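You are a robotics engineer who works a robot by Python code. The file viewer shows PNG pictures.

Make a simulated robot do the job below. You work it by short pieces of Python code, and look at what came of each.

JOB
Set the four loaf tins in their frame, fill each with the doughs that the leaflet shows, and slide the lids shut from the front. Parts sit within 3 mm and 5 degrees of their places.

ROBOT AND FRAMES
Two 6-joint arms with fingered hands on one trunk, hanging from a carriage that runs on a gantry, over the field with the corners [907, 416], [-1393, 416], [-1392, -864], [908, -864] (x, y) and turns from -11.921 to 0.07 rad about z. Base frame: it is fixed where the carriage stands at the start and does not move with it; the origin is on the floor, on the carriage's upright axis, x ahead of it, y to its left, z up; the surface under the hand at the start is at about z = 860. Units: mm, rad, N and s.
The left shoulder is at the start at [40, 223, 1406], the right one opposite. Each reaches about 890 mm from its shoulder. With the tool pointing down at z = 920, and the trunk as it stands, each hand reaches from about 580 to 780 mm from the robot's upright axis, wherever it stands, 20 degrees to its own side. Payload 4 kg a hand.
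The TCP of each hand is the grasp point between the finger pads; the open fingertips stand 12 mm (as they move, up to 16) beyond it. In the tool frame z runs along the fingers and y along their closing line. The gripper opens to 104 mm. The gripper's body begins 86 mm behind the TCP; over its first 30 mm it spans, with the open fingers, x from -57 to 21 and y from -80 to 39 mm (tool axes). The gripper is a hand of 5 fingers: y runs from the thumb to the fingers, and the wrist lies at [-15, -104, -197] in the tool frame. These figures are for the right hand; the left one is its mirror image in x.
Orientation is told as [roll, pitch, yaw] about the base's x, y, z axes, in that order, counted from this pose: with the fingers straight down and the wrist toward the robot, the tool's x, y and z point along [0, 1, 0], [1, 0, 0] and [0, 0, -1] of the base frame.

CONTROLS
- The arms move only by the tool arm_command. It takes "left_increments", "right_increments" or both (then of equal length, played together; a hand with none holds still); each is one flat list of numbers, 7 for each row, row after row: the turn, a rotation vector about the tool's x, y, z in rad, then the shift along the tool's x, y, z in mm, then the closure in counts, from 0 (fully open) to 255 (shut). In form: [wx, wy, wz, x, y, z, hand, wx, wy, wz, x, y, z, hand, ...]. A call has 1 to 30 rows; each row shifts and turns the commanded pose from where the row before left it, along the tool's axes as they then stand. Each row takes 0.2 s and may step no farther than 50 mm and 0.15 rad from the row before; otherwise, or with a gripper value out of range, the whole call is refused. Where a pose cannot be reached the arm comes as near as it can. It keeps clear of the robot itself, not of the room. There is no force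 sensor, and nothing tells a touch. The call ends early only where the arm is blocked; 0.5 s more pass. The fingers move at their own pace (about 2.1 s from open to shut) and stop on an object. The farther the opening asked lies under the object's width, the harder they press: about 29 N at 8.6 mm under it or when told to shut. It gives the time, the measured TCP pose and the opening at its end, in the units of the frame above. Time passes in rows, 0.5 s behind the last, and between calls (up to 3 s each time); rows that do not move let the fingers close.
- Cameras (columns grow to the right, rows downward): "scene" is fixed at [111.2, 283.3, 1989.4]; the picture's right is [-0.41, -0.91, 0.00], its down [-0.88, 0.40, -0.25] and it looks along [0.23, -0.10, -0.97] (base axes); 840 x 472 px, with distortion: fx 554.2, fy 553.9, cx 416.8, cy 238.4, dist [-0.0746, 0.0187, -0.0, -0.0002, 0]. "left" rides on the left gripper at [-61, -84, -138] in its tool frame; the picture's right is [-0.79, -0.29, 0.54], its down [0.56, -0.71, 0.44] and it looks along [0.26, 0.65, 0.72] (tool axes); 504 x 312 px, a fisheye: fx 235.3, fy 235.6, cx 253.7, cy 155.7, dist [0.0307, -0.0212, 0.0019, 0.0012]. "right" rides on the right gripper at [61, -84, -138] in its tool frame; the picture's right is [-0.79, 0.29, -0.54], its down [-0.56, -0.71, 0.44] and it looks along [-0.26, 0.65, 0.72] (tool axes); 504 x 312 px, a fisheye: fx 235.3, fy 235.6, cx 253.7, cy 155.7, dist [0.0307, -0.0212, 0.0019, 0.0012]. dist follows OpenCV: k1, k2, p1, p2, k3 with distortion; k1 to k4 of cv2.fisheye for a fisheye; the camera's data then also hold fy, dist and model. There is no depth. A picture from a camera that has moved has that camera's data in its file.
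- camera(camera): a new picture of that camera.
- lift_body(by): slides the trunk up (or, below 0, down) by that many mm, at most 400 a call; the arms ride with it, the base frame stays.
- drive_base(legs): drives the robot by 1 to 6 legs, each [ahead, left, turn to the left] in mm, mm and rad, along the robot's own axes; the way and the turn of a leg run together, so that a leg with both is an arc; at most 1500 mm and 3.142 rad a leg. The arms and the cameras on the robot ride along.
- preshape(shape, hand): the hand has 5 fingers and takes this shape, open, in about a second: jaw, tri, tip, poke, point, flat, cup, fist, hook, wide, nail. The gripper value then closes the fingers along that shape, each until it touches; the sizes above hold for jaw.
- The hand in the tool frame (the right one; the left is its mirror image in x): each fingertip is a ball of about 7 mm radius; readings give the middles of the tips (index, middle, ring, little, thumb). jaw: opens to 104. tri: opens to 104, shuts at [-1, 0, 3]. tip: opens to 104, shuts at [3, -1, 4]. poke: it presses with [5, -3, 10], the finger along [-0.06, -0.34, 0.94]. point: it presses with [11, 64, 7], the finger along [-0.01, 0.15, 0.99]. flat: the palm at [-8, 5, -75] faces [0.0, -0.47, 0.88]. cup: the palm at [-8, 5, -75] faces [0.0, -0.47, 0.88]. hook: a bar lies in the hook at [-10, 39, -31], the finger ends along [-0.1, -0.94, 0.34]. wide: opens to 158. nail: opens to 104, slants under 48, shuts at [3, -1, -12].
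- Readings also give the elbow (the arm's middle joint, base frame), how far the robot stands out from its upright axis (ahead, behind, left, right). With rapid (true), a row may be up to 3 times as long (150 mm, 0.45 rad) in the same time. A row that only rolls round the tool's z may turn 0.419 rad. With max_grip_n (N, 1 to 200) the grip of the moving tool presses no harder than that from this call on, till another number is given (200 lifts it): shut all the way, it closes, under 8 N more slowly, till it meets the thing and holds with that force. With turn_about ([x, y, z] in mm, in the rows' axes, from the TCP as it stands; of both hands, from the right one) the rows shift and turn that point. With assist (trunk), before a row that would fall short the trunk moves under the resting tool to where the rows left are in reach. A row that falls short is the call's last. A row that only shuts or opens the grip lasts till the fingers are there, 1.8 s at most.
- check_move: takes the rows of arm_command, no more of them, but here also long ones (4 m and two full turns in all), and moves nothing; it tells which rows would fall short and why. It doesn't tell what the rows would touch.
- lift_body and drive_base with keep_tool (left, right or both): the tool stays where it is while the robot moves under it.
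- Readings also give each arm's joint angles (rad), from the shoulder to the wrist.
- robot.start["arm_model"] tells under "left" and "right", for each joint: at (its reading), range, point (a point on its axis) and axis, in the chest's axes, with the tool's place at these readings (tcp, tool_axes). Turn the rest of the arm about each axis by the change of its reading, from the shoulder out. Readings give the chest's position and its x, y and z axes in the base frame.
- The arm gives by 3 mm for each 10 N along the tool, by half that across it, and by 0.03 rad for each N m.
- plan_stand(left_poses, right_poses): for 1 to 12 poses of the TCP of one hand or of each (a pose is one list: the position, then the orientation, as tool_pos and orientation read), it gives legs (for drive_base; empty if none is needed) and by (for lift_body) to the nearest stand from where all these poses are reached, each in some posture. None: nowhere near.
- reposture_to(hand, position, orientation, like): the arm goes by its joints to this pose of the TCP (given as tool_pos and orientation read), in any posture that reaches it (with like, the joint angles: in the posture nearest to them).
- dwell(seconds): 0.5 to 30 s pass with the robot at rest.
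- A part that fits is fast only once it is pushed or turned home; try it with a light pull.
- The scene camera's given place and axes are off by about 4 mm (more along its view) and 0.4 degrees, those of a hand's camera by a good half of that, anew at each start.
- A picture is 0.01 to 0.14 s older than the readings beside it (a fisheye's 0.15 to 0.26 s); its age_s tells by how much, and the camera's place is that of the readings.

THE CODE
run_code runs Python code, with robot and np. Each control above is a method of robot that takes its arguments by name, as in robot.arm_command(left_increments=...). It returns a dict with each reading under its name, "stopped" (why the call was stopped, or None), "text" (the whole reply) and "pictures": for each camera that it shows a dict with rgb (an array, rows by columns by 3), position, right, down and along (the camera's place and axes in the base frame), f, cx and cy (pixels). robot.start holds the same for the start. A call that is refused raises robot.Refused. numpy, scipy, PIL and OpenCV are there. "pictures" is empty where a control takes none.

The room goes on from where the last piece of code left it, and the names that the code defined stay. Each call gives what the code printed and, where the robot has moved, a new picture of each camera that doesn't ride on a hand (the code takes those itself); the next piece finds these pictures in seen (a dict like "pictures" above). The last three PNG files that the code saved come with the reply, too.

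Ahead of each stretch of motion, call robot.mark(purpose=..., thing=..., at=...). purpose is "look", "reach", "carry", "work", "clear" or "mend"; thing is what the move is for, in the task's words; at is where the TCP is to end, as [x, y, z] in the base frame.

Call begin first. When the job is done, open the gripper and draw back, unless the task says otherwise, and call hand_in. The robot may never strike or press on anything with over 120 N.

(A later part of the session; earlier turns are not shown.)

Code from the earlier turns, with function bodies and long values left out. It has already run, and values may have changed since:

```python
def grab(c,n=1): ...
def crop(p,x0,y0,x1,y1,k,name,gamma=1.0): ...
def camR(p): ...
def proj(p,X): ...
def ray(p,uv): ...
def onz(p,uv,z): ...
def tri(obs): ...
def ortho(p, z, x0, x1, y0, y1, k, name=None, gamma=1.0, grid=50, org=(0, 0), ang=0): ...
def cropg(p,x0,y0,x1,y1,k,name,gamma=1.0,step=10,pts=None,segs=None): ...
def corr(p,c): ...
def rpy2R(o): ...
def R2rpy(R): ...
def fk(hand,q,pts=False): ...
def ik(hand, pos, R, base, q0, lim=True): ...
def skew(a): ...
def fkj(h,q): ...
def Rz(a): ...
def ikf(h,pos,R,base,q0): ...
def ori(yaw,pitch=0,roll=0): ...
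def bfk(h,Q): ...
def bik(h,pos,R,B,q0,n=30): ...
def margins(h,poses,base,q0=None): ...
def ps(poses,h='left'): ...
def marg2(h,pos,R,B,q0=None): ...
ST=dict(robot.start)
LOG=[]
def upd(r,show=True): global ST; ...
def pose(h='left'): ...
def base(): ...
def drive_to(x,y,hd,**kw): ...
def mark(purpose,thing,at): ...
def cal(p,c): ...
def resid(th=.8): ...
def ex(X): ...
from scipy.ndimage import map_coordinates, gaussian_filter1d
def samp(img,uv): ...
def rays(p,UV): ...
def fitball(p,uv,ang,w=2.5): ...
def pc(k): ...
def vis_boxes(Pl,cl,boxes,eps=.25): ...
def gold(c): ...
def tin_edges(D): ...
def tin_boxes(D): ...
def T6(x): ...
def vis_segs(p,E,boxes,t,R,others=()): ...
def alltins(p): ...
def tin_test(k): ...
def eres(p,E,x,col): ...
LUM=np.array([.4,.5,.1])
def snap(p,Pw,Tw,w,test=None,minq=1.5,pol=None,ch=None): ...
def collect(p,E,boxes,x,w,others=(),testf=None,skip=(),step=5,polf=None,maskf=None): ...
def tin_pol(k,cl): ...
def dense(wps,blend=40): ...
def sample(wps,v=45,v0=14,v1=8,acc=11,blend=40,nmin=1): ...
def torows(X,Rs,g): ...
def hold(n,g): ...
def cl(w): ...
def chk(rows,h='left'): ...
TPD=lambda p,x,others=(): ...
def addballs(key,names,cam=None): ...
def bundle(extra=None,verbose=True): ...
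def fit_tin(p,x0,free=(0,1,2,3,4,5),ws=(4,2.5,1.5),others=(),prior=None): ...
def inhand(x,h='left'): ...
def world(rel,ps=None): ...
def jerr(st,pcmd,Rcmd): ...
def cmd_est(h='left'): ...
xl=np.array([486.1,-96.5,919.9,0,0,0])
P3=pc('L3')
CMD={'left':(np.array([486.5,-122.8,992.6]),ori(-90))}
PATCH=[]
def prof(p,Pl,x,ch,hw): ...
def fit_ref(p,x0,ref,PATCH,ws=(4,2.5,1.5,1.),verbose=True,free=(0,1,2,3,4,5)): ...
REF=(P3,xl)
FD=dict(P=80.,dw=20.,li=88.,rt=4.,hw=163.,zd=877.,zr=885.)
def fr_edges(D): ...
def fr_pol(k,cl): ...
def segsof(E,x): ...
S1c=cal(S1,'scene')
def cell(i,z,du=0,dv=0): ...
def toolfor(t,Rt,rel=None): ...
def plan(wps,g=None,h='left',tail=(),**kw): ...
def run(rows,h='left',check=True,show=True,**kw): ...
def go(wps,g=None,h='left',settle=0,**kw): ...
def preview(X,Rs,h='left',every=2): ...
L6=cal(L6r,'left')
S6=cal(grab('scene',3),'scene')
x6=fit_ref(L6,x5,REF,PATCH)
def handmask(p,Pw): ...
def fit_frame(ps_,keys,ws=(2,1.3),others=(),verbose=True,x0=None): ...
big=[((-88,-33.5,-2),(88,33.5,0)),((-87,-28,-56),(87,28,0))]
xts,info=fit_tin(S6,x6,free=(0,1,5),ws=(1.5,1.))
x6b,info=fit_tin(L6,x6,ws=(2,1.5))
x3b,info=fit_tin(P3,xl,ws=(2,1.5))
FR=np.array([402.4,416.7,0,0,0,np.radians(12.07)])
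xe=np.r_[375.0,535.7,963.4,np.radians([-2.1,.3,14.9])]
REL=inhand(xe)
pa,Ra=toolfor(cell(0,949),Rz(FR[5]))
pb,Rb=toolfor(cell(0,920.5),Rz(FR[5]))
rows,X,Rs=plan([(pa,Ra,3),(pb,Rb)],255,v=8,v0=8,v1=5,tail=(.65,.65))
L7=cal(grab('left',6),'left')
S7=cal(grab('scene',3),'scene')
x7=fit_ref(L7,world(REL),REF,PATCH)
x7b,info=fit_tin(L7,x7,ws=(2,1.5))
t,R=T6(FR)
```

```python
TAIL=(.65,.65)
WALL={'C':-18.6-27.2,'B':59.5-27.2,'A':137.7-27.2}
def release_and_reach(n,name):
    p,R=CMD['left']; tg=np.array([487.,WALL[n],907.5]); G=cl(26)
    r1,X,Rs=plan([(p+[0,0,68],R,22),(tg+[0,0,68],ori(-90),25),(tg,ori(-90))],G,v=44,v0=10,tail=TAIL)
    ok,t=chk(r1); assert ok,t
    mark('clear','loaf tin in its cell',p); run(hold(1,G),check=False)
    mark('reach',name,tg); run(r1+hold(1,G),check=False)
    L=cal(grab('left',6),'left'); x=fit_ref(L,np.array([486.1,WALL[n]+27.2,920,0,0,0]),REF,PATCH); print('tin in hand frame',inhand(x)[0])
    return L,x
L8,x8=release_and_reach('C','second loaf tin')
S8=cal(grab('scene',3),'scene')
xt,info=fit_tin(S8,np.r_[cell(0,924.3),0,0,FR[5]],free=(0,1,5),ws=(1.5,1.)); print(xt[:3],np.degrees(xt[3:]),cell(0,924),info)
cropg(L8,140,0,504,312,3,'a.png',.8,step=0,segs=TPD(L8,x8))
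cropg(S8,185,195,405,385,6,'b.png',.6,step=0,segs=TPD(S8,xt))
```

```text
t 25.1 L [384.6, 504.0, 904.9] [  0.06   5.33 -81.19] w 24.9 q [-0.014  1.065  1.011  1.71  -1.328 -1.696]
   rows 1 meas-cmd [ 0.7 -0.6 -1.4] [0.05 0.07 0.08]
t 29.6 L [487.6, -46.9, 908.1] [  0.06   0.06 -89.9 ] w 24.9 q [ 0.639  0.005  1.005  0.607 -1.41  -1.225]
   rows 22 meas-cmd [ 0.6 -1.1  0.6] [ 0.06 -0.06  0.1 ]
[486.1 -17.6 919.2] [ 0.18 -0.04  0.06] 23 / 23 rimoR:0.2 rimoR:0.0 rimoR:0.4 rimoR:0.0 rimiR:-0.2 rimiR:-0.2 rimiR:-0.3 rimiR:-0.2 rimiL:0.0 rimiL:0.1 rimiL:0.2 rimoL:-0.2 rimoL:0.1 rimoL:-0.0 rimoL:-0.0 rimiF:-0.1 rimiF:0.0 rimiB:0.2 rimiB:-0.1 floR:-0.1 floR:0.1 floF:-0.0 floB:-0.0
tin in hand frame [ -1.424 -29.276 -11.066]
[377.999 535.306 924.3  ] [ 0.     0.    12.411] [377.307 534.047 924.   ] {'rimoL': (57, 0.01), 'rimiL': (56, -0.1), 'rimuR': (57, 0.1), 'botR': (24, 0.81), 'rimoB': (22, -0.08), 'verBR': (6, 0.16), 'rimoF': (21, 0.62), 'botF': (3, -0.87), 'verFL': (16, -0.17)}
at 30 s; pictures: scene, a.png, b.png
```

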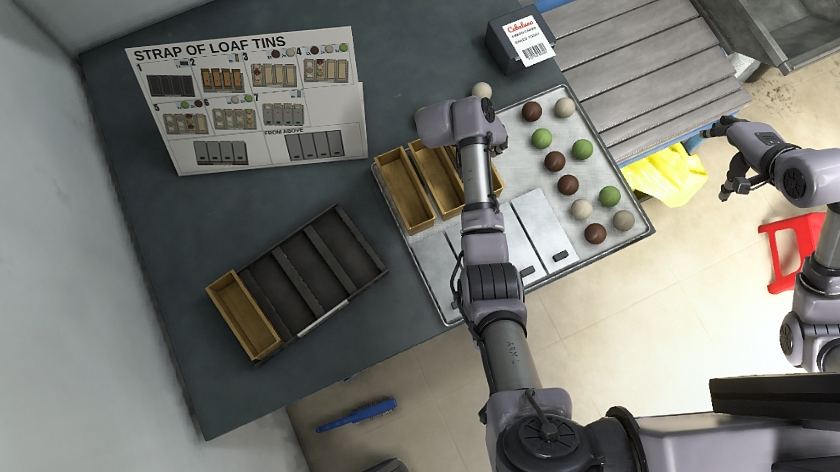

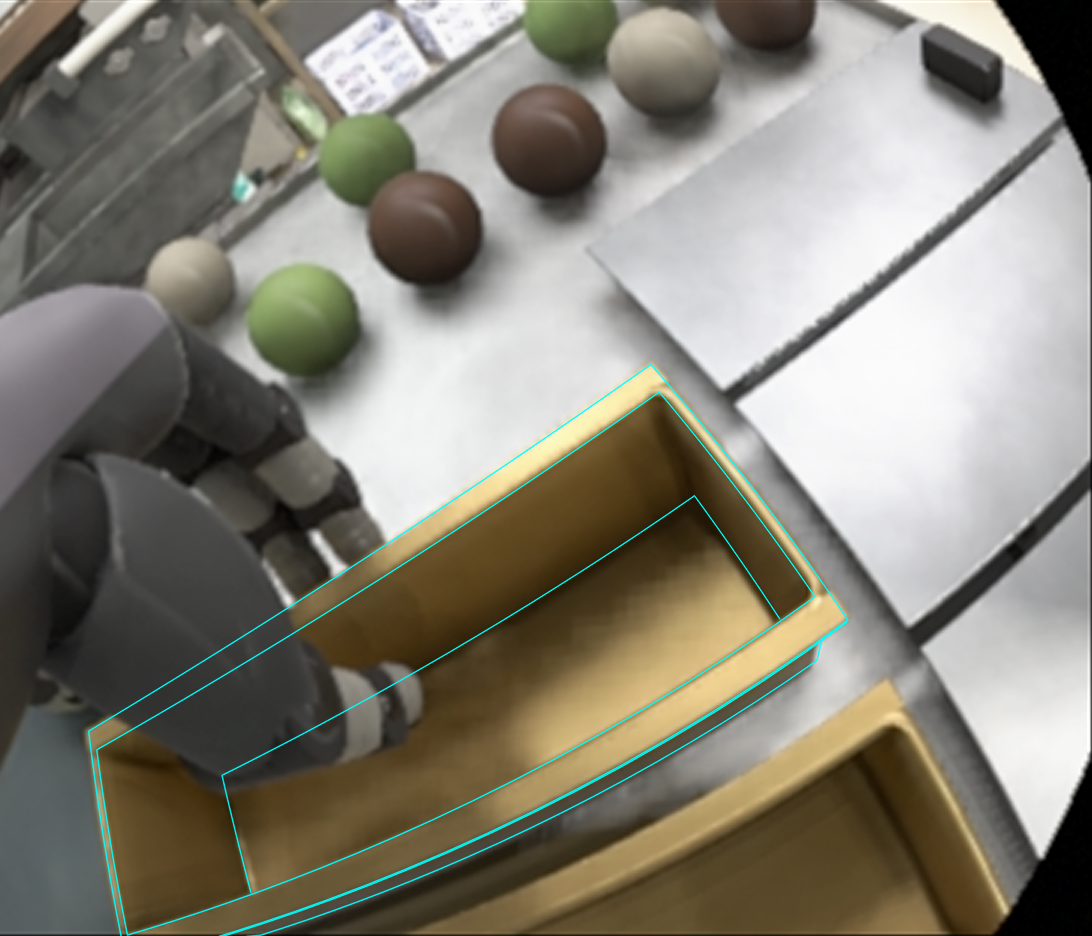

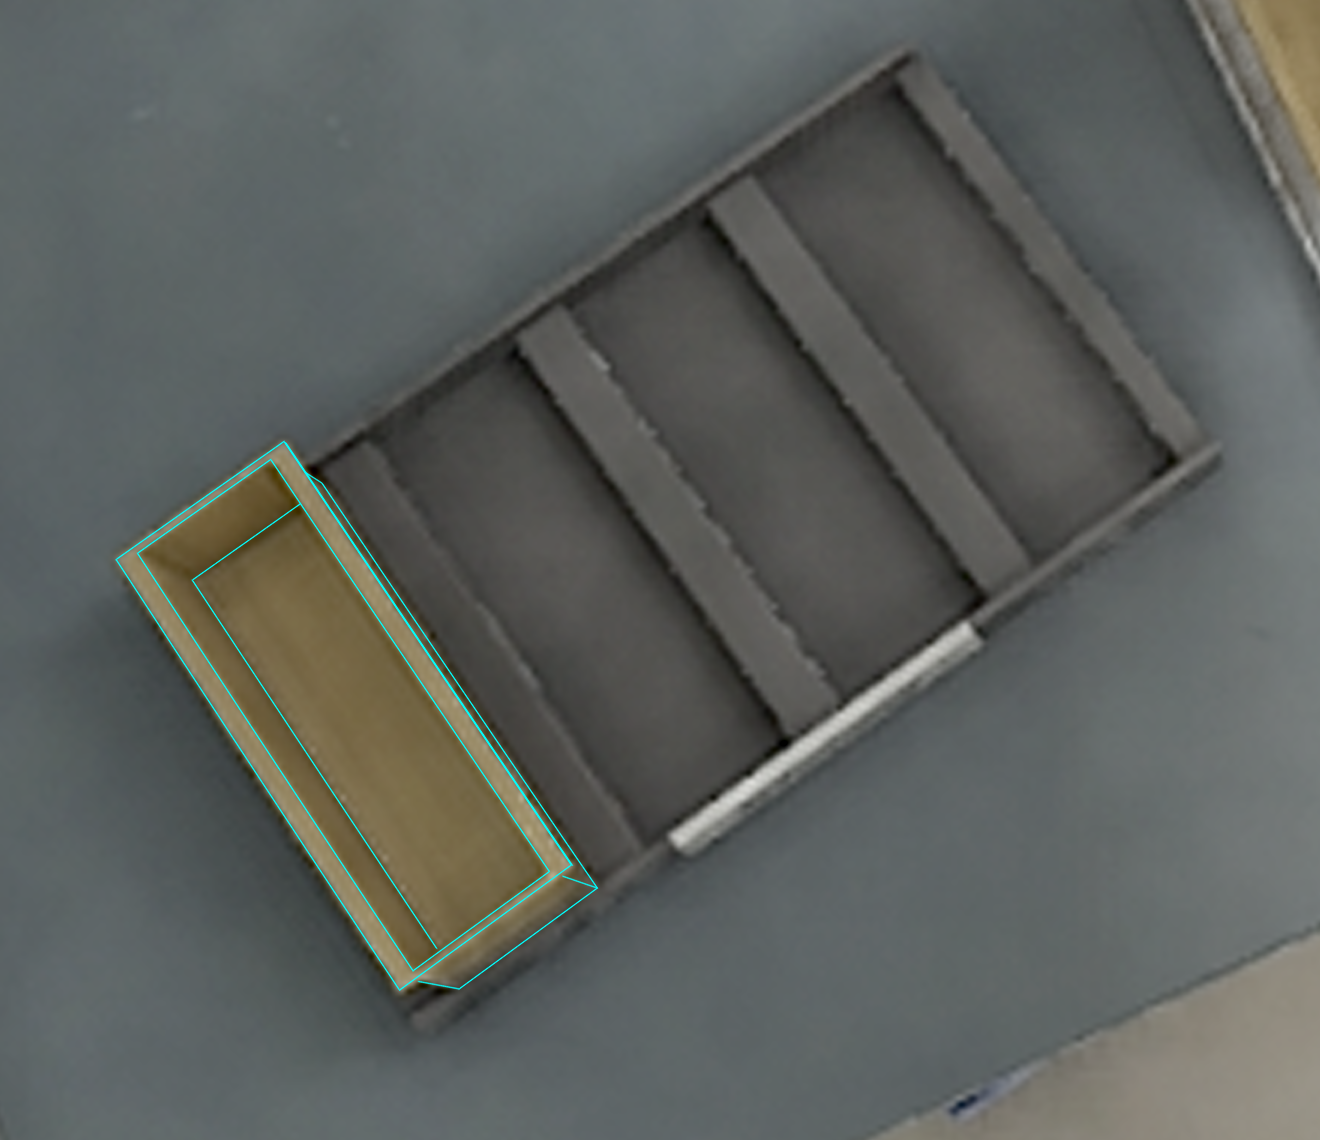

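```python
REL1=REL
def measure_held(x0):
    L=cal(grab('left',8),'left')
    xa=fit_ref(L,x0,REF,PATCH,ws=(7,4,2.5,1.5,1.)); xb,info=fit_tin(L,xa,ws=(2,1.5)); xb=xb-(x3b-xl)
    print('edge fit',xb[:3].round(1),np.degrees(xb[3:]).round(2))
    return L,(xa+xb)/2
def pinch_carry(i,name):
    p,R=CMD['left']; ph,Rh=toolfor(cell(i,954),Rz(FR[5]),REL1)
    rows,X,Rs=plan([(p+[0,0,88],R,16),(ph+[0,0,50],Rh,40),(ph,Rh)],255,v=42,v0=8,tail=TAIL)
    ok,t=chk(rows); assert ok,t
    mark('reach',name,p); run(hold(1,255),check=False)
    mark('carry',name,ph); run(rows+hold(1,255),check=False); print(ST['left_fingertips'])
    L,x=measure_held(world(REL1)); print('cell',cell(i,954))
    cropg(L,140,0,504,312,4,'a.png',.6,step=0,segs=TPD(L,x)+[s for k,s in zip(fr_edges(FD),segsof(fr_edges(FD),FR)) if k in('riF','c2R','c3R')])
    return L,x
L9,x9=pinch_carry(1,'second loaf tin')
```

```text
t 31.1 L [487.3, -46.9, 907.7] [  0.06   0.06 -89.9 ] w 0.0 q [ 0.639  0.005  1.005  0.607 -1.41  -1.227]
   rows 1 meas-cmd [ 0.3 -1.1  0.2] [ 0.06 -0.06  0.1 ]
t 35.5 L [399.7, 424.1, 939.7] [  0.06   5.27 -81.25] w 0.0 q [-0.138  1.127  1.381  1.717 -1.204 -1.388]
   rows 21 meas-cmd [-0.9 -2.3 -0.1] [-0.    0.06  0.02]
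[[-5.0, 4.5, 3.9], [9.7, 3.8, 3.9], [26.5, -4.8, -65.9], [43.1, -7.0, -71.1], [-1.4, -6.4, 2.1]]
[391.8 451.6 953.6] [ 4.79 -0.66 10.6 ] 22 / 23 rimoR:0.4 rimoR:0.1 rimoR:0.3 rimoR:0.3 rimiR:-0.5 rimiR:-0.3 rimiR:-0.3 rimiR:-0.3 rimiL:-0.1 rimiL:-0.2 rimoL:0.1 rimoL:-0.0 rimoL:0.1 rimoL:0.3 rimiF:-0.0 rimiF:0.1 rimiB:0.1 rimiB:0.1 floR:-0.2 floR:0.1 floF:-0.4 floB:-0.2
edge fit [392.  451.8 954.1] [ 5.54 -0.55 10.7 ]
cell [394.036 455.816 954.   ]
at 36 s; pictures: scene, a.png
```

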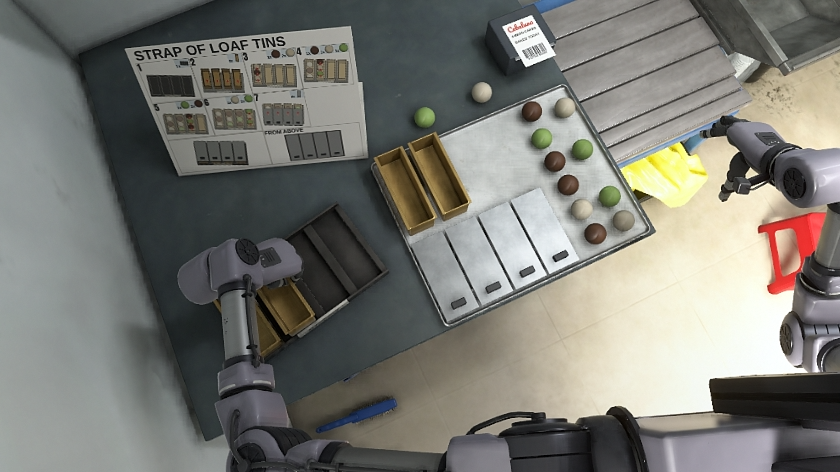

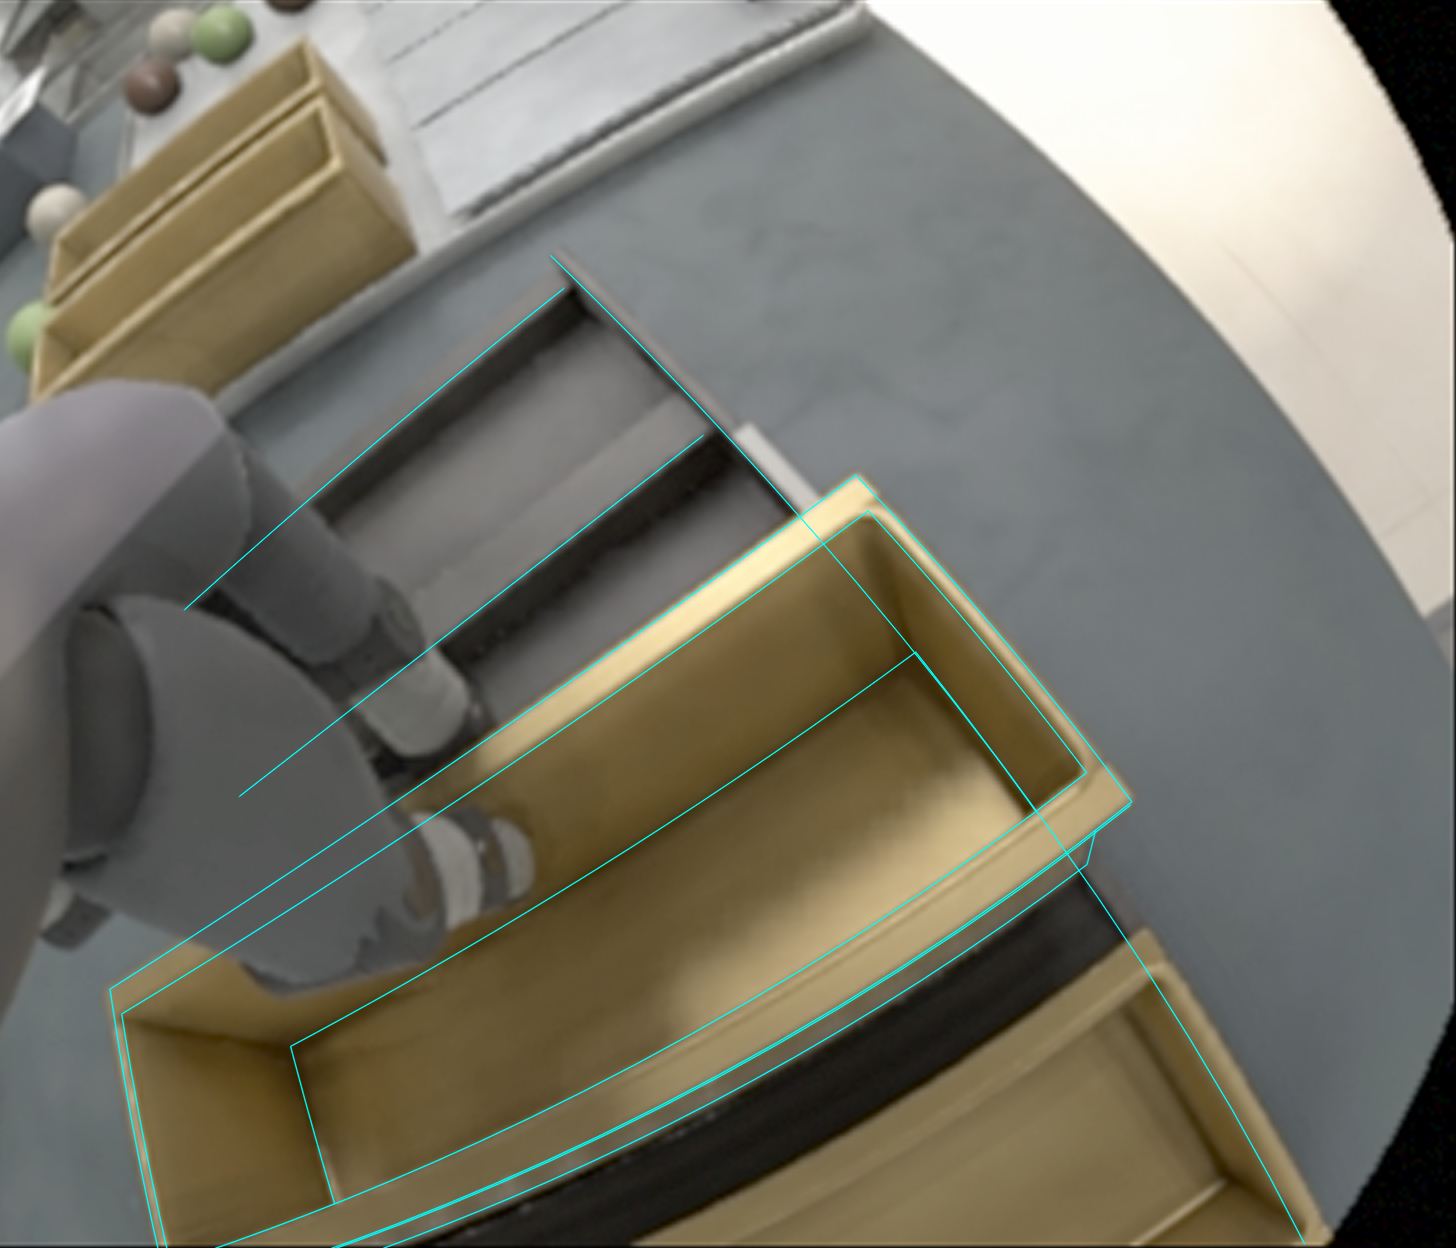

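```python
print(cmd_est(),CMD['left'][0],pose()[0]); print(jerr(ST,*CMD['left']))
print(ST['chest position'],ST['chest axes'],ST['robot x, y, heading'])
big=[((-88,-33.5,-2),(88,33.5,0)),((-87,-28,-56),(87,28,0))]
T1=np.r_[cell(0,924.3),0,0,FR[5]]
fit_frame([L9],[],others=[T6(x9)+(big,),T6(T1)+(big,)],ws=(2,1.3))
```

```text
[399.784 425.993 939.187] [400.627 426.356 939.786] [399.7 424.1 939.7]
[-0.006  0.001  0.01  -0.     0.006  0.008]
[-141.4, 12.0, 1406.1] [[0.9313, -0.3643, -0.0001], [0.3643, 0.9313, -0.0002], [0.0001, 0.0001, 1.0]] [-141.6, 9.4, -0.377]
[401.474 417.262] 12.21 {'P': 80.0, 'dw': 19.0, 'li': 88.7, 'rt': 4.0, 'hw': 163.0, 'zd': 882.0, 'zr': 886.0}
   {'c2R': (16, -0.16), 'c3R': (19, 0.49), 'riF': (29, 0.01)}
at 36 s; pictures: scene
```

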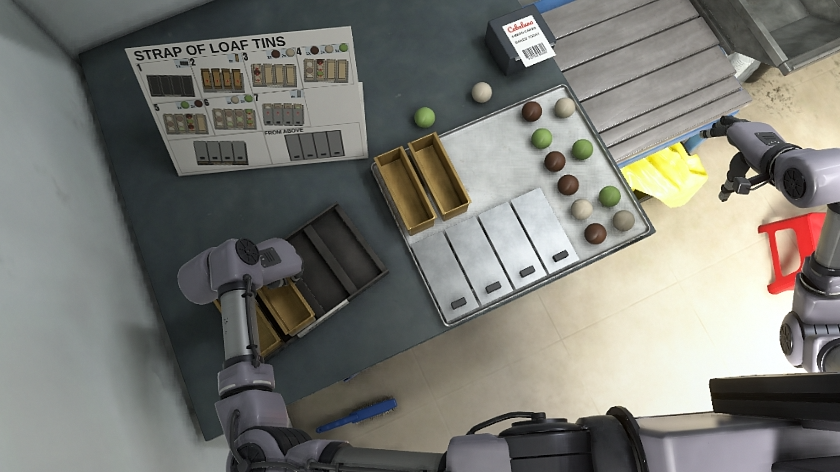

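```python
def seat(i,x,name):
    global REL
    REL=inhand(x); pa,Ra=toolfor(cell(i,946),Rz(FR[5])); pb,Rb=toolfor(cell(i,923.6),Rz(FR[5]))
    mark('carry',name,pb)
    off=(pose()[0]-CMD['left'][0])*.5
    go([(pa-off,Ra)],255,v=10,v0=10,v1=8,tail=(.7,))
    e=pose()[0]-pa; print('   off target',e.round(1))
    assert np.abs(e[:2]).max()<2.5
    go([(CMD['left'][0]+(pb-pa)-e*[.8,.8,.5],Rb)],255,v=9,v0=10,v1=5,tail=TAIL,settle=1)
    L,xx=measure_held(world(REL)); print('cell',cell(i,924.3),np.degrees(FR[5]))
    return L,xx
L10,x10=seat(1,x9,'second loaf tin')
cropg(L10,140,0,504,312,3,'a.png',.6,step=0,segs=TPD(L10,x10))
```

```text
t 37.0 L [403.2, 427.3, 933.5] [ -0.57   0.   -79.53] w 0.0 q [-0.089  1.101  1.265  1.806 -1.234 -1.48 ]
   rows 5 meas-cmd [ 0.1 -1.  -1. ] [-0.12  0.18  0.35]
   off target [ 0.6  0.1 -0.9]
t 38.4 L [405.4, 429.8, 920.3] [ -0.46   0.11 -79.81] w 0.0 q [-0.051  1.056  1.222  1.759 -1.26  -1.506]
   rows 6 meas-cmd [2.8 1.5 7.7] [0.01 0.09 0.06]
[394.6 458.2 936.6] [-3.18  0.69 12.49] 16 / 23 rimoR:0.6 rimoR:0.3 rimoR:0.5 rimoR:0.6 rimiR:-0.5 rimiR:-0.3 rimiR:-0.2 rimiR:-0.1 rimiL:-0.5 rimoL:0.2 rimiF:-0.0 rimiF:0.0 rimiB:-0.1 rimiB:0.0 floR:-0.4 floR:-0.0
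edge fit [393.7 459.4 937. ] [-4.64  0.39 12.98]
cell [394.036 455.816 924.3  ] 12.07
at 38 s; pictures: scene, a.png
```

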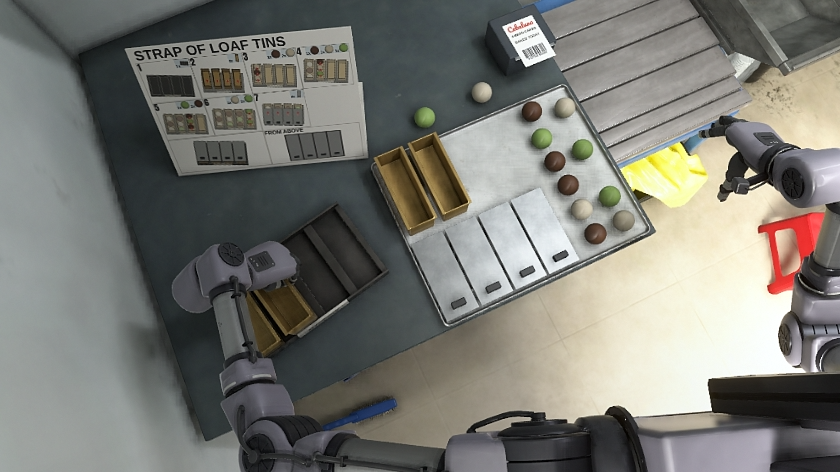

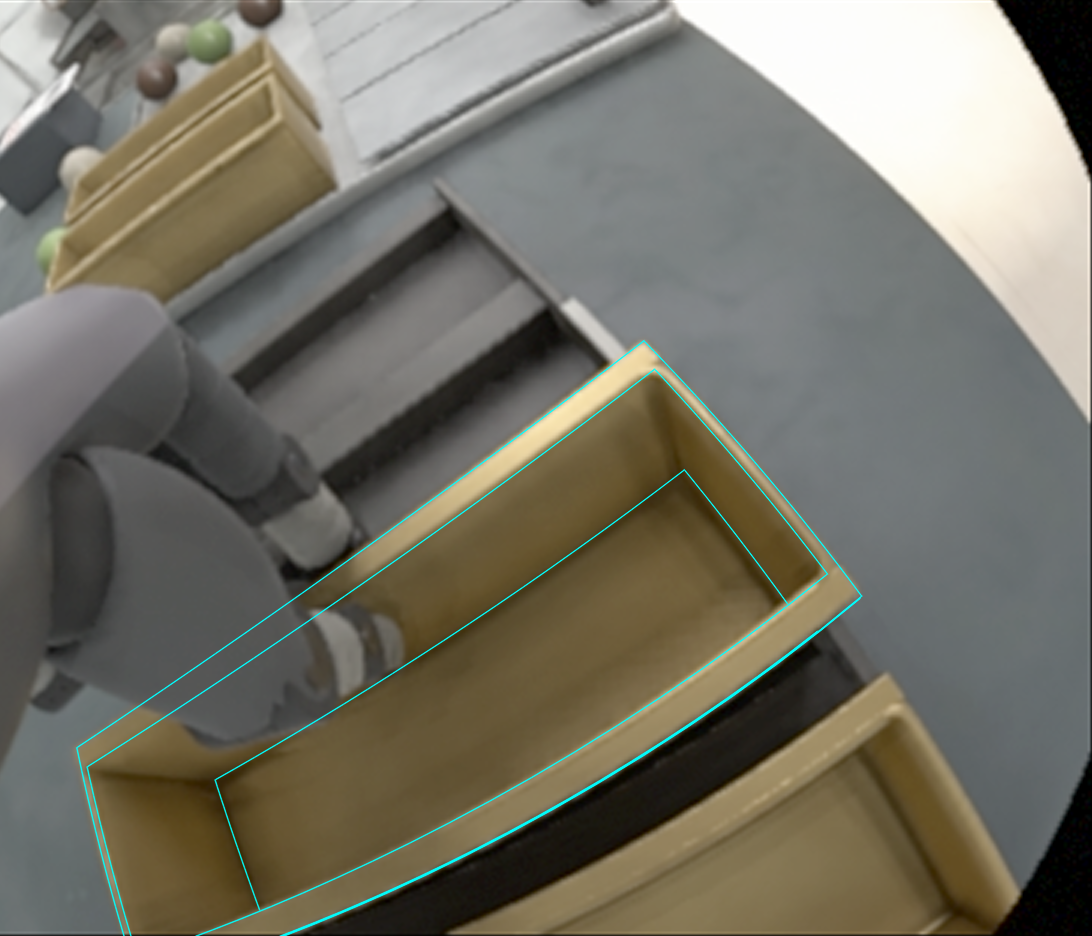

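```python
S10=cal(grab('scene',4),'scene'); print(ST['left_fingertips'])
print(inhand(x10)[0],inhand(x9)[0])
xf,_=fit_frame([L10],[],others=[T6(x10)+(big,),T6(T1)+(big,)],ws=(2,1.3))
xf,_=fit_frame([S10],[],others=[T6(x10)+(big,),T6(T1)+(big,)],ws=(2,1.3))
cropg(S10,245,265,335,355,13,'a.png',.6,step=0,segs=TPD(S10,x10)+[s for k,s in zip(fr_edges(FD),segsof(fr_edges(FD),FR)) if k in('riF','c1R')])
cropg(S10,245,265,335,355,13,'b.png',.6,step=0)
cropg(L10,300,95,450,260,8,'c.png',.7,step=0,segs=TPD(L10,x10))
```

```text
[[-6.1, 2.9, 4.3], [10.0, 2.1, 1.4], [26.5, -4.8, -65.9], [43.1, -7.0, -71.1], [-0.4, -7.7, 2.1]]
[ -6.051 -30.59  -16.385] [ -9.675 -24.04  -33.433]
[402.729 418.56 ] 12.18 {'P': 80.0, 'dw': 19.0, 'li': 88.7, 'rt': 4.0, 'hw': 163.0, 'zd': 882.0, 'zr': 886.0}
   {'c2R': (17, -0.19), 'c3R': (21, 0.73), 'riF': (29, 0.01)}
[402.204 417.211] 12.27 {'P': 80.0, 'dw': 19.0, 'li': 88.7, 'rt': 4.0, 'hw': 163.0, 'zd': 882.0, 'zr': 886.0}
   {'c0R': (15, -0.23), 'c1R': (12, 0.08), 'c2R': (33, -0.01), 'c3L': (33, 0.09), 'c3R': (33, -0.11), 'riB': (31, -0.1), 'riF': (61, 0.1)}
at 38 s; pictures: a.png, b.png, c.png
```

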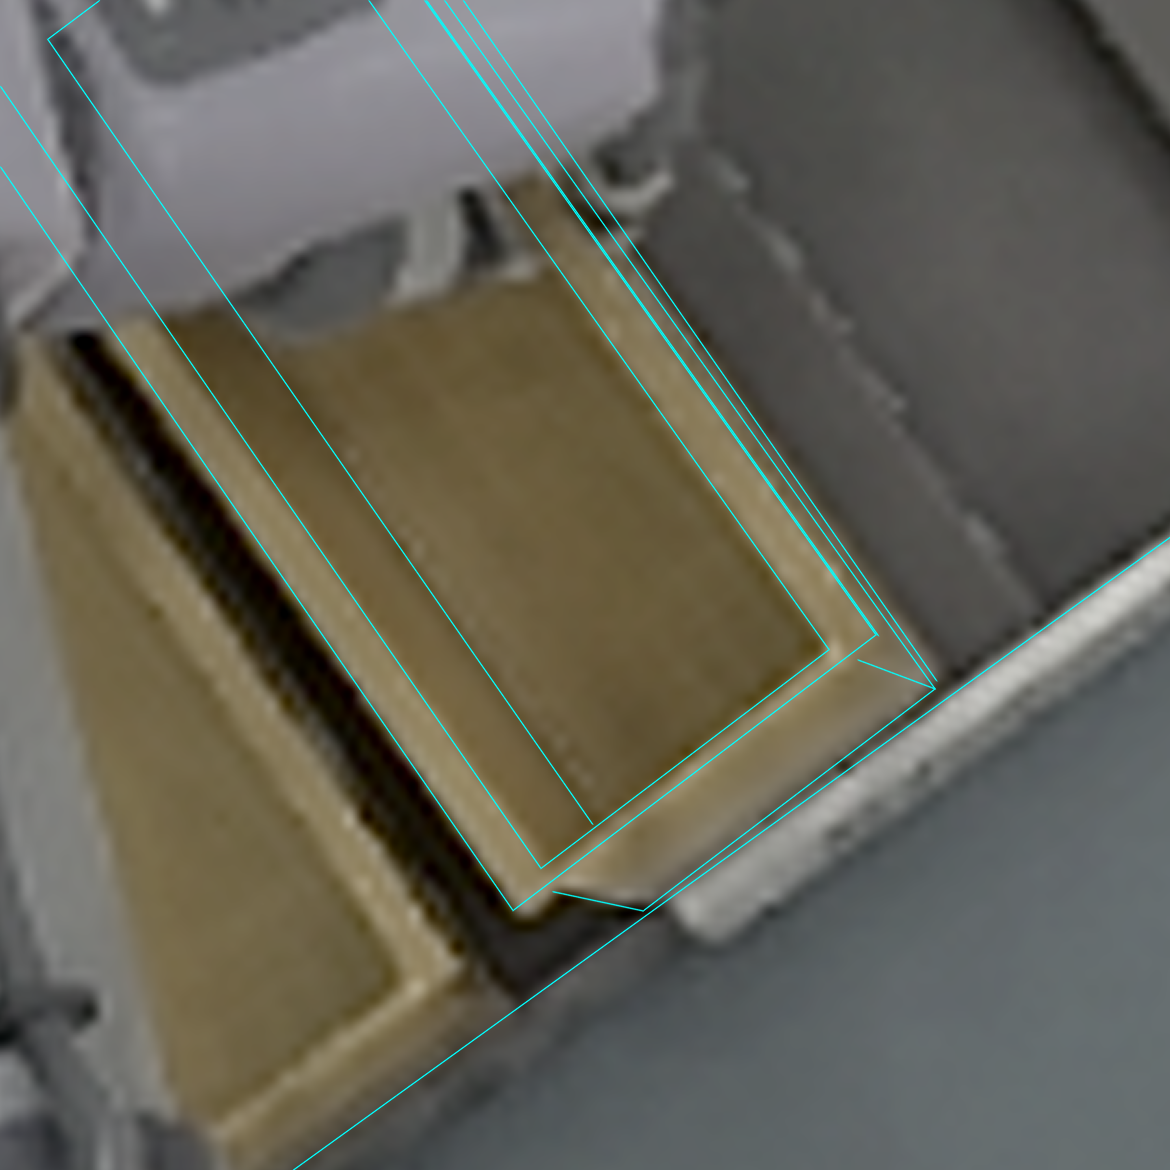

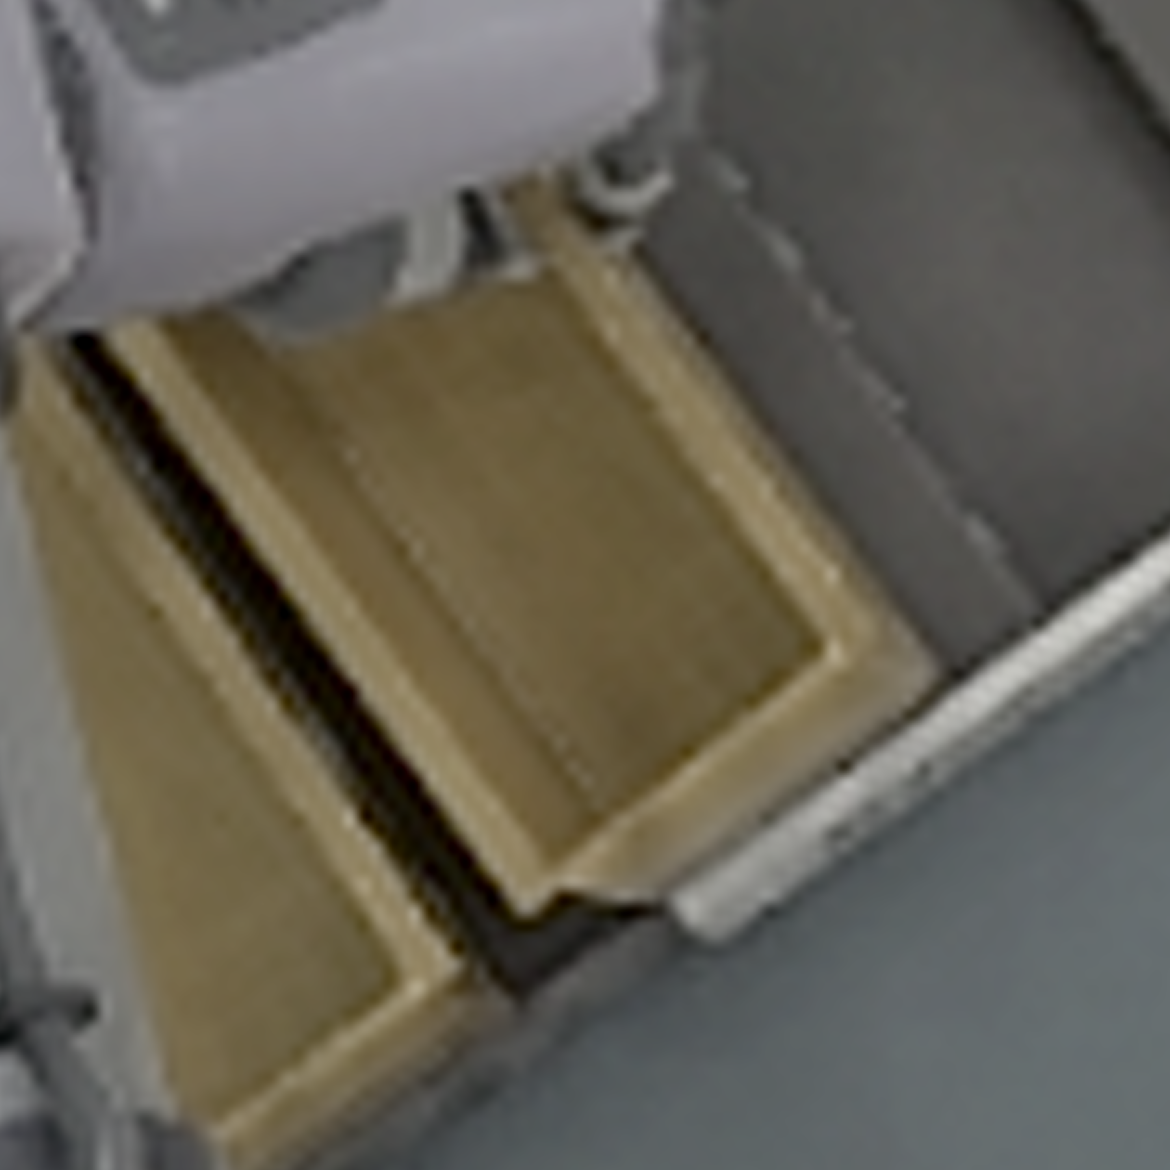

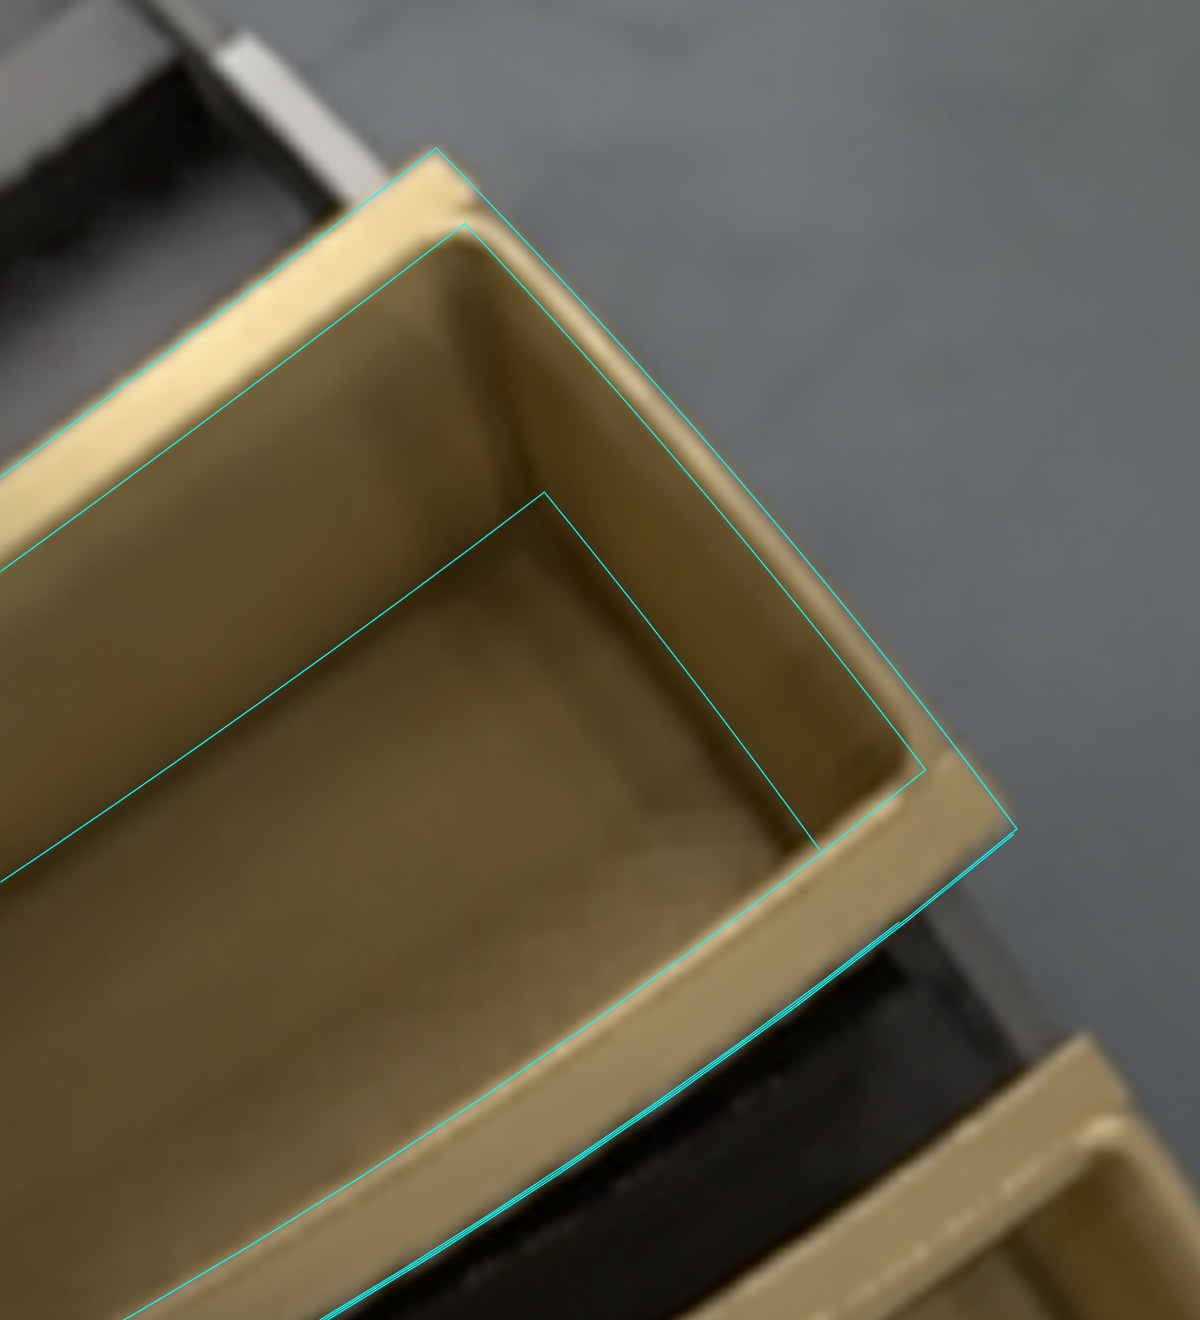

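```python
U=Rz(FR[5])[:,0]; V=Rz(FR[5])[:,1]
def bottom_report(x,i):
    t,R=T6(x); out={}
    for k,(a,b) in dict(FL=(-86,28.5),FR=(-86,-28.5),BL=(86,28.5),BR=(86,-28.5)).items():
        d=R@[a,b,-56]+t-cell(i,0); out[k]=(round(d@U,1),round(d@V,1),round(d[2],1))
    print({k:tuple(map(float,v)) for k,v in out.items()})
bottom_report(x10,1); bottom_report((x7+x7b)/2,0)
p,R=CMD['left']; tg=p+[0,0,9]+2.5*V
mark('mend','second loaf tin',tg)
go([(p+[0,0,8],R,2),(tg,Rz(np.radians(-.4))@R)],255,v=5,v0=6,v1=3,settle=1)
L11,x11=measure_held(x10); bottom_report(x11,1)
S11=cal(grab('scene',4),'scene')
cropg(S11,245,265,335,355,11,'b.png',.6,step=0)
```

```text
{'FL': (-86.1, 26.5, 879.8), 'FR': (-85.4, -30.3, 883.7), 'BL': (85.9, 28.5, 878.2), 'BR': (86.6, -28.3, 882.1)}
{'FL': (-85.7, 28.3, 869.1), 'FR': (-85.6, -28.7, 869.2), 'BL': (86.3, 28.3, 867.8), 'BR': (86.4, -28.7, 867.9)}
t 39.2 L [403.3, 429.6, 923.6] [ -0.4    0.06 -80.39] w 0.0 q [-0.054  1.065  1.223  1.768 -1.262 -1.515]
   rows 4 meas-cmd [ 1.2 -1.1  2. ] [-0.03  0.02 -0.11]
[393.9 458.4 937.9] [-2.68  0.54 12.71] 17 / 23 rimoR:0.5 rimoR:0.3 rimoR:0.5 rimoR:0.4 rimiR:-0.5 rimiR:-0.3 rimiR:-0.3 rimiR:-0.2 rimiL:-0.3 rimiL:-0.2 rimiL:0.1 rimoL:1.2 rimiF:0.0 rimiF:-0.0 rimiB:-0.2 rimiB:0.1 floR:-0.2
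edge fit [393.7 459.3 937.8] [-4.14  0.27 13.15]
{'FL': (-86.4, 26.8, 880.9), 'FR': (-85.5, -30.1, 884.3), 'BL': (85.6, 29.4, 879.7), 'BR': (86.5, -27.5, 883.0)}
at 39 s; pictures: scene, b.png
```

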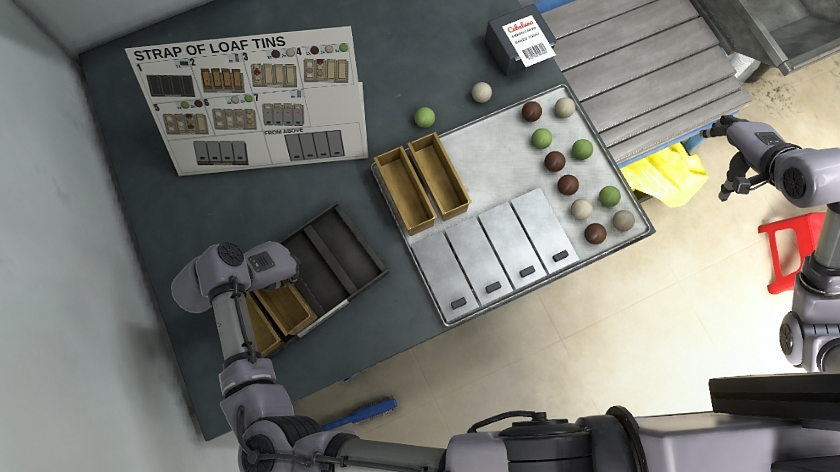

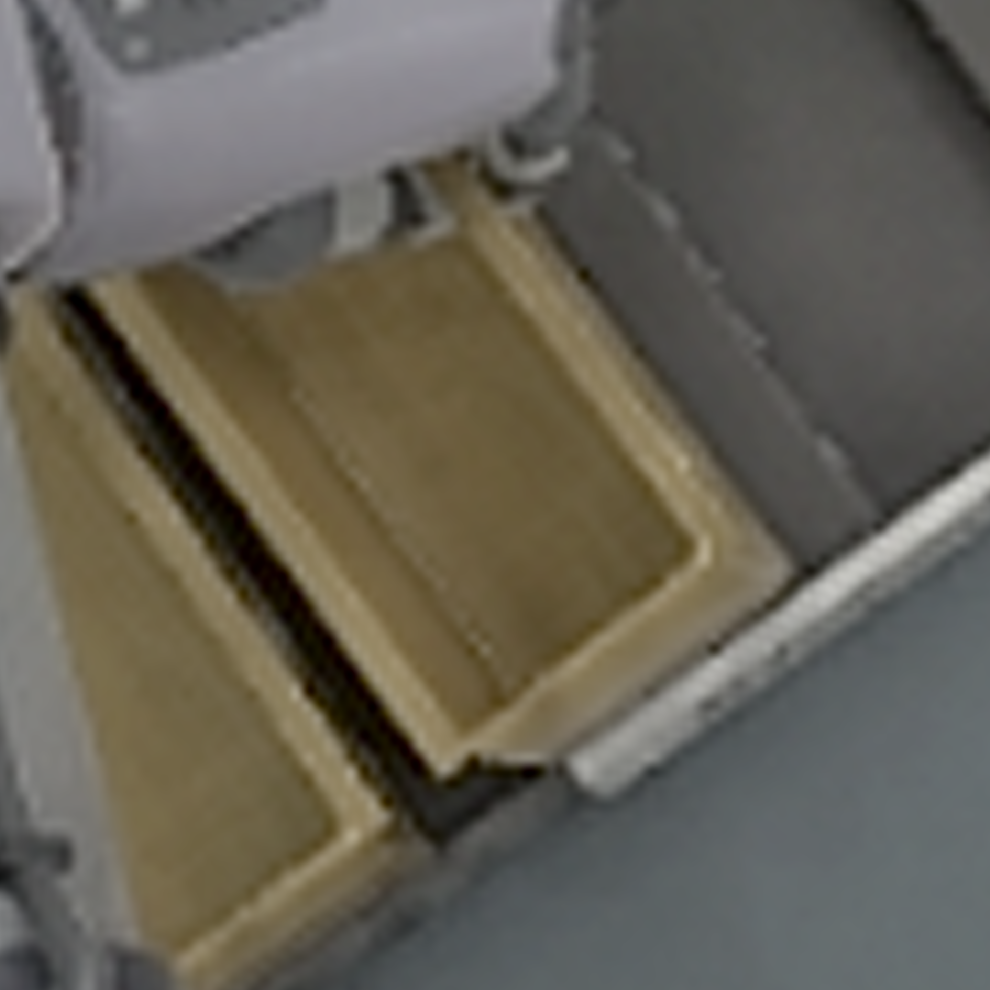

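```python
REL=inhand(x11); pa,Ra=toolfor(cell(1,942.5),Rz(FR[5]))
mark('mend','second loaf tin',pa)
go([(CMD['left'][0]+[0,0,4],CMD['left'][1],2),(pa,Ra)],255,v=7,v0=7,v1=4,tail=(.7,),settle=1)
L12,x12=measure_held(world(REL)); bottom_report(x12,1)
S12=cal(grab('scene',4),'scene')
xs,info=fit_tin(S12,x12,free=(0,1,3,5),ws=(1.5,1.)); print(xs[:3],np.degrees(xs[3:]),info); bottom_report(xs,1)
cropg(S12,245,265,335,355,11,'b.png',.6,step=0)
```

```text
t 40.6 L [402.1, 426.2, 924.9] [  0.06   3.38 -81.3 ] w 0.0 q [-0.079  1.07   1.297  1.702 -1.244 -1.45 ]
   rows 6 meas-cmd [-0.9 -1.1 -1.6] [-0.07 -0.26 -0.07]
[392.8 455.2 940.8] [ 0.06 -0.35 11.85] 17 / 23 rimoR:0.5 rimoR:0.3 rimoR:0.5 rimoR:0.6 rimiR:-0.6 rimiR:-0.3 rimiR:-0.2 rimiR:-0.1 rimiL:-0.3 rimiL:-0.1 rimoL:0.7 rimiF:-0.1 rimiF:0.1 rimiB:-0.1 rimiB:0.0 floR:-0.4 floR:-0.1
edge fit [392.7 456.5 941.2] [-1.27 -0.38 12.17]
{'FL': (-86.8, 28.3, 884.1), 'FR': (-86.9, -28.7, 884.7), 'BL': (85.1, 28.1, 885.2), 'BR': (85.1, -28.9, 885.8)}
[392.121 455.605 940.989] [-1.86  -0.367 12.989] {'rimoL': (36, 0.41), 'rimiL': (35, -0.08), 'rimuR': (29, -0.13), 'botR': (32, 0.01), 'rimoF': (21, 0.12), 'botF': (2, -0.91), 'verFL': (12, -0.45)}
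{'FL': (-88.0, 25.5, 883.5), 'FR': (-87.1, -31.5, 885.4), 'BL': (84.0, 28.2, 884.6), 'BR': (84.9, -28.7, 886.5)}
at 41 s; pictures: scene, b.png
```

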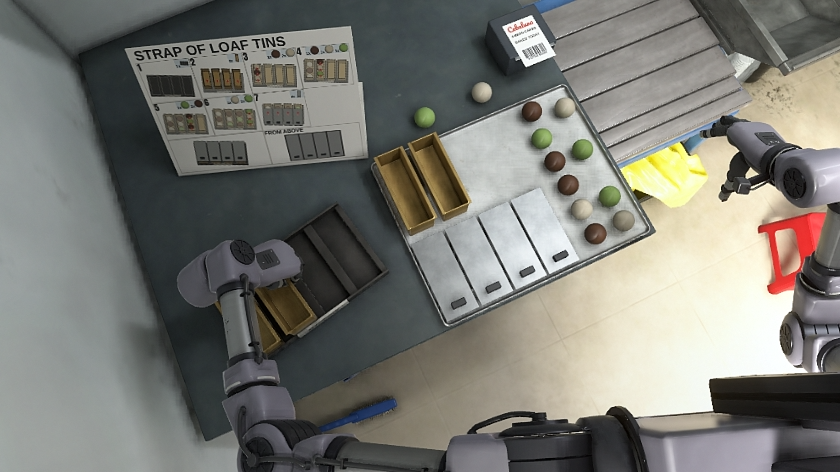

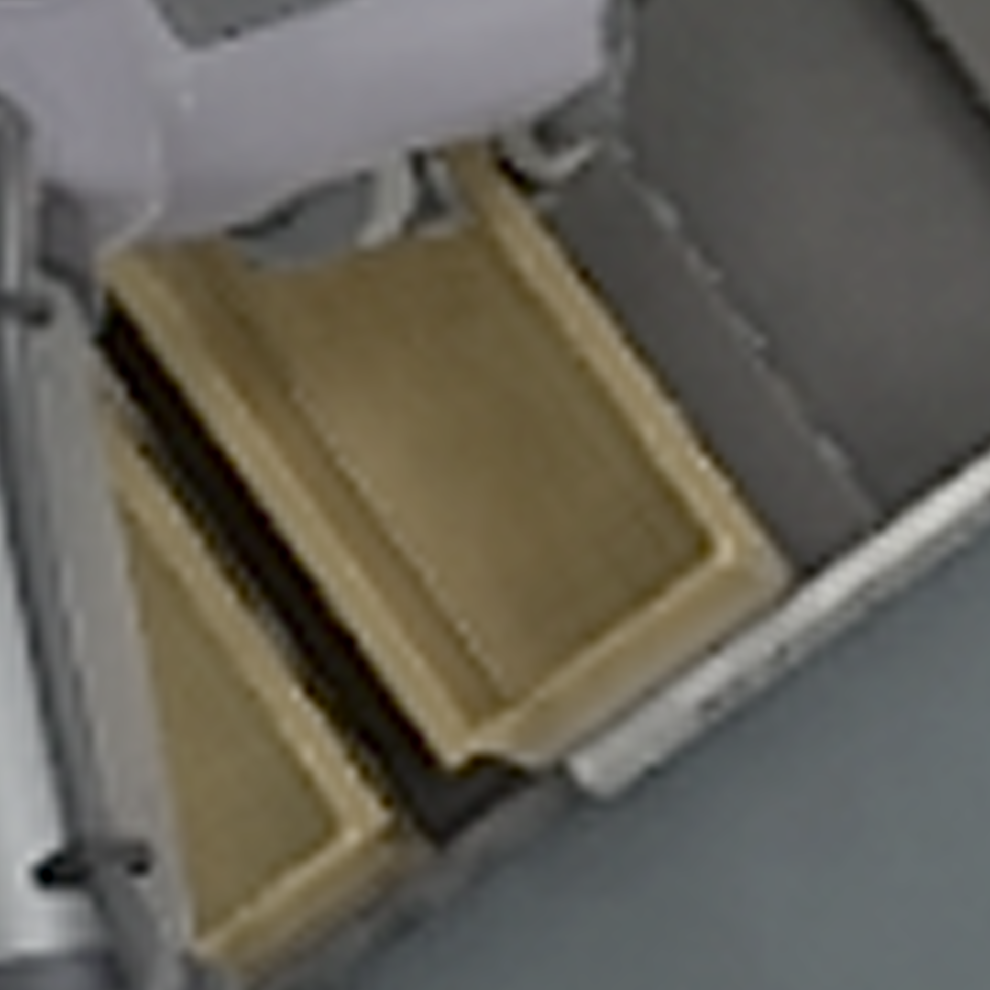

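```python
p,R=CMD['left']; R2=Rz(np.radians(-.3))@R; d=1.3*V+.8*U; z0=pose()[0][2]
mark('mend','second loaf tin',p+d-[0,0,17])
go([(p+d,R2,.5),(p+d-[0,0,7],R2)],255,v=4,v0=5,v1=4)
print(z0-pose()[0][2])
if pose()[0][2]-CMD['left'][0][2]<1.5:
    go([(CMD['left'][0]-[0,0,pose()[0][2]-(z0-17.2)],R2)],255,v=6,v0=6,v1=3,settle=1)
else: run(hold(1,255),check=False)
L13,x13=measure_held(x12+np.r_[pose()[0]-np.array(LOG[-3]['left_tool_pos']),0,0,0]); bottom_report(x13,1)
```

```text
t 41.6 L [403.6, 427.1, 918.3] [ -0.06   3.38 -81.3 ] w 0.0 q [-0.061  1.051  1.272  1.682 -1.257 -1.468]
   rows 3 meas-cmd [ 0.1 -1.7 -1.2] [-0.08 -0.15  0.24]
6.600000000000023
t 42.6 L [403.5, 430.1, 909.1] [  0.06   3.38 -81.3 ] w 0.0 q [-0.035  1.018  1.236  1.651 -1.269 -1.491]
   rows 3 meas-cmd [-0.   1.3  0.2] [-0.07 -0.26  0.23]
[395.2 458.3 927.7] [-1.39  6.14  8.72] 11 / 23 rimoR:0.7 rimoR:0.8 rimoR:0.3 rimiR:-0.8 rimiR:-0.6 rimiR:-0.1 rimoL:0.5 rimoL:-0.4 rimiF:0.0 rimiB:-0.0 floR:-0.2
edge fit [394.6 457.2 925.2] [-1.66  3.97  9.94]
{'FL': (-88.0, 33.0, 877.5), 'FR': (-90.6, -23.9, 879.0), 'BL': (83.1, 24.8, 862.4), 'BR': (80.5, -32.1, 863.9)}
at 43 s; pictures: scene
```

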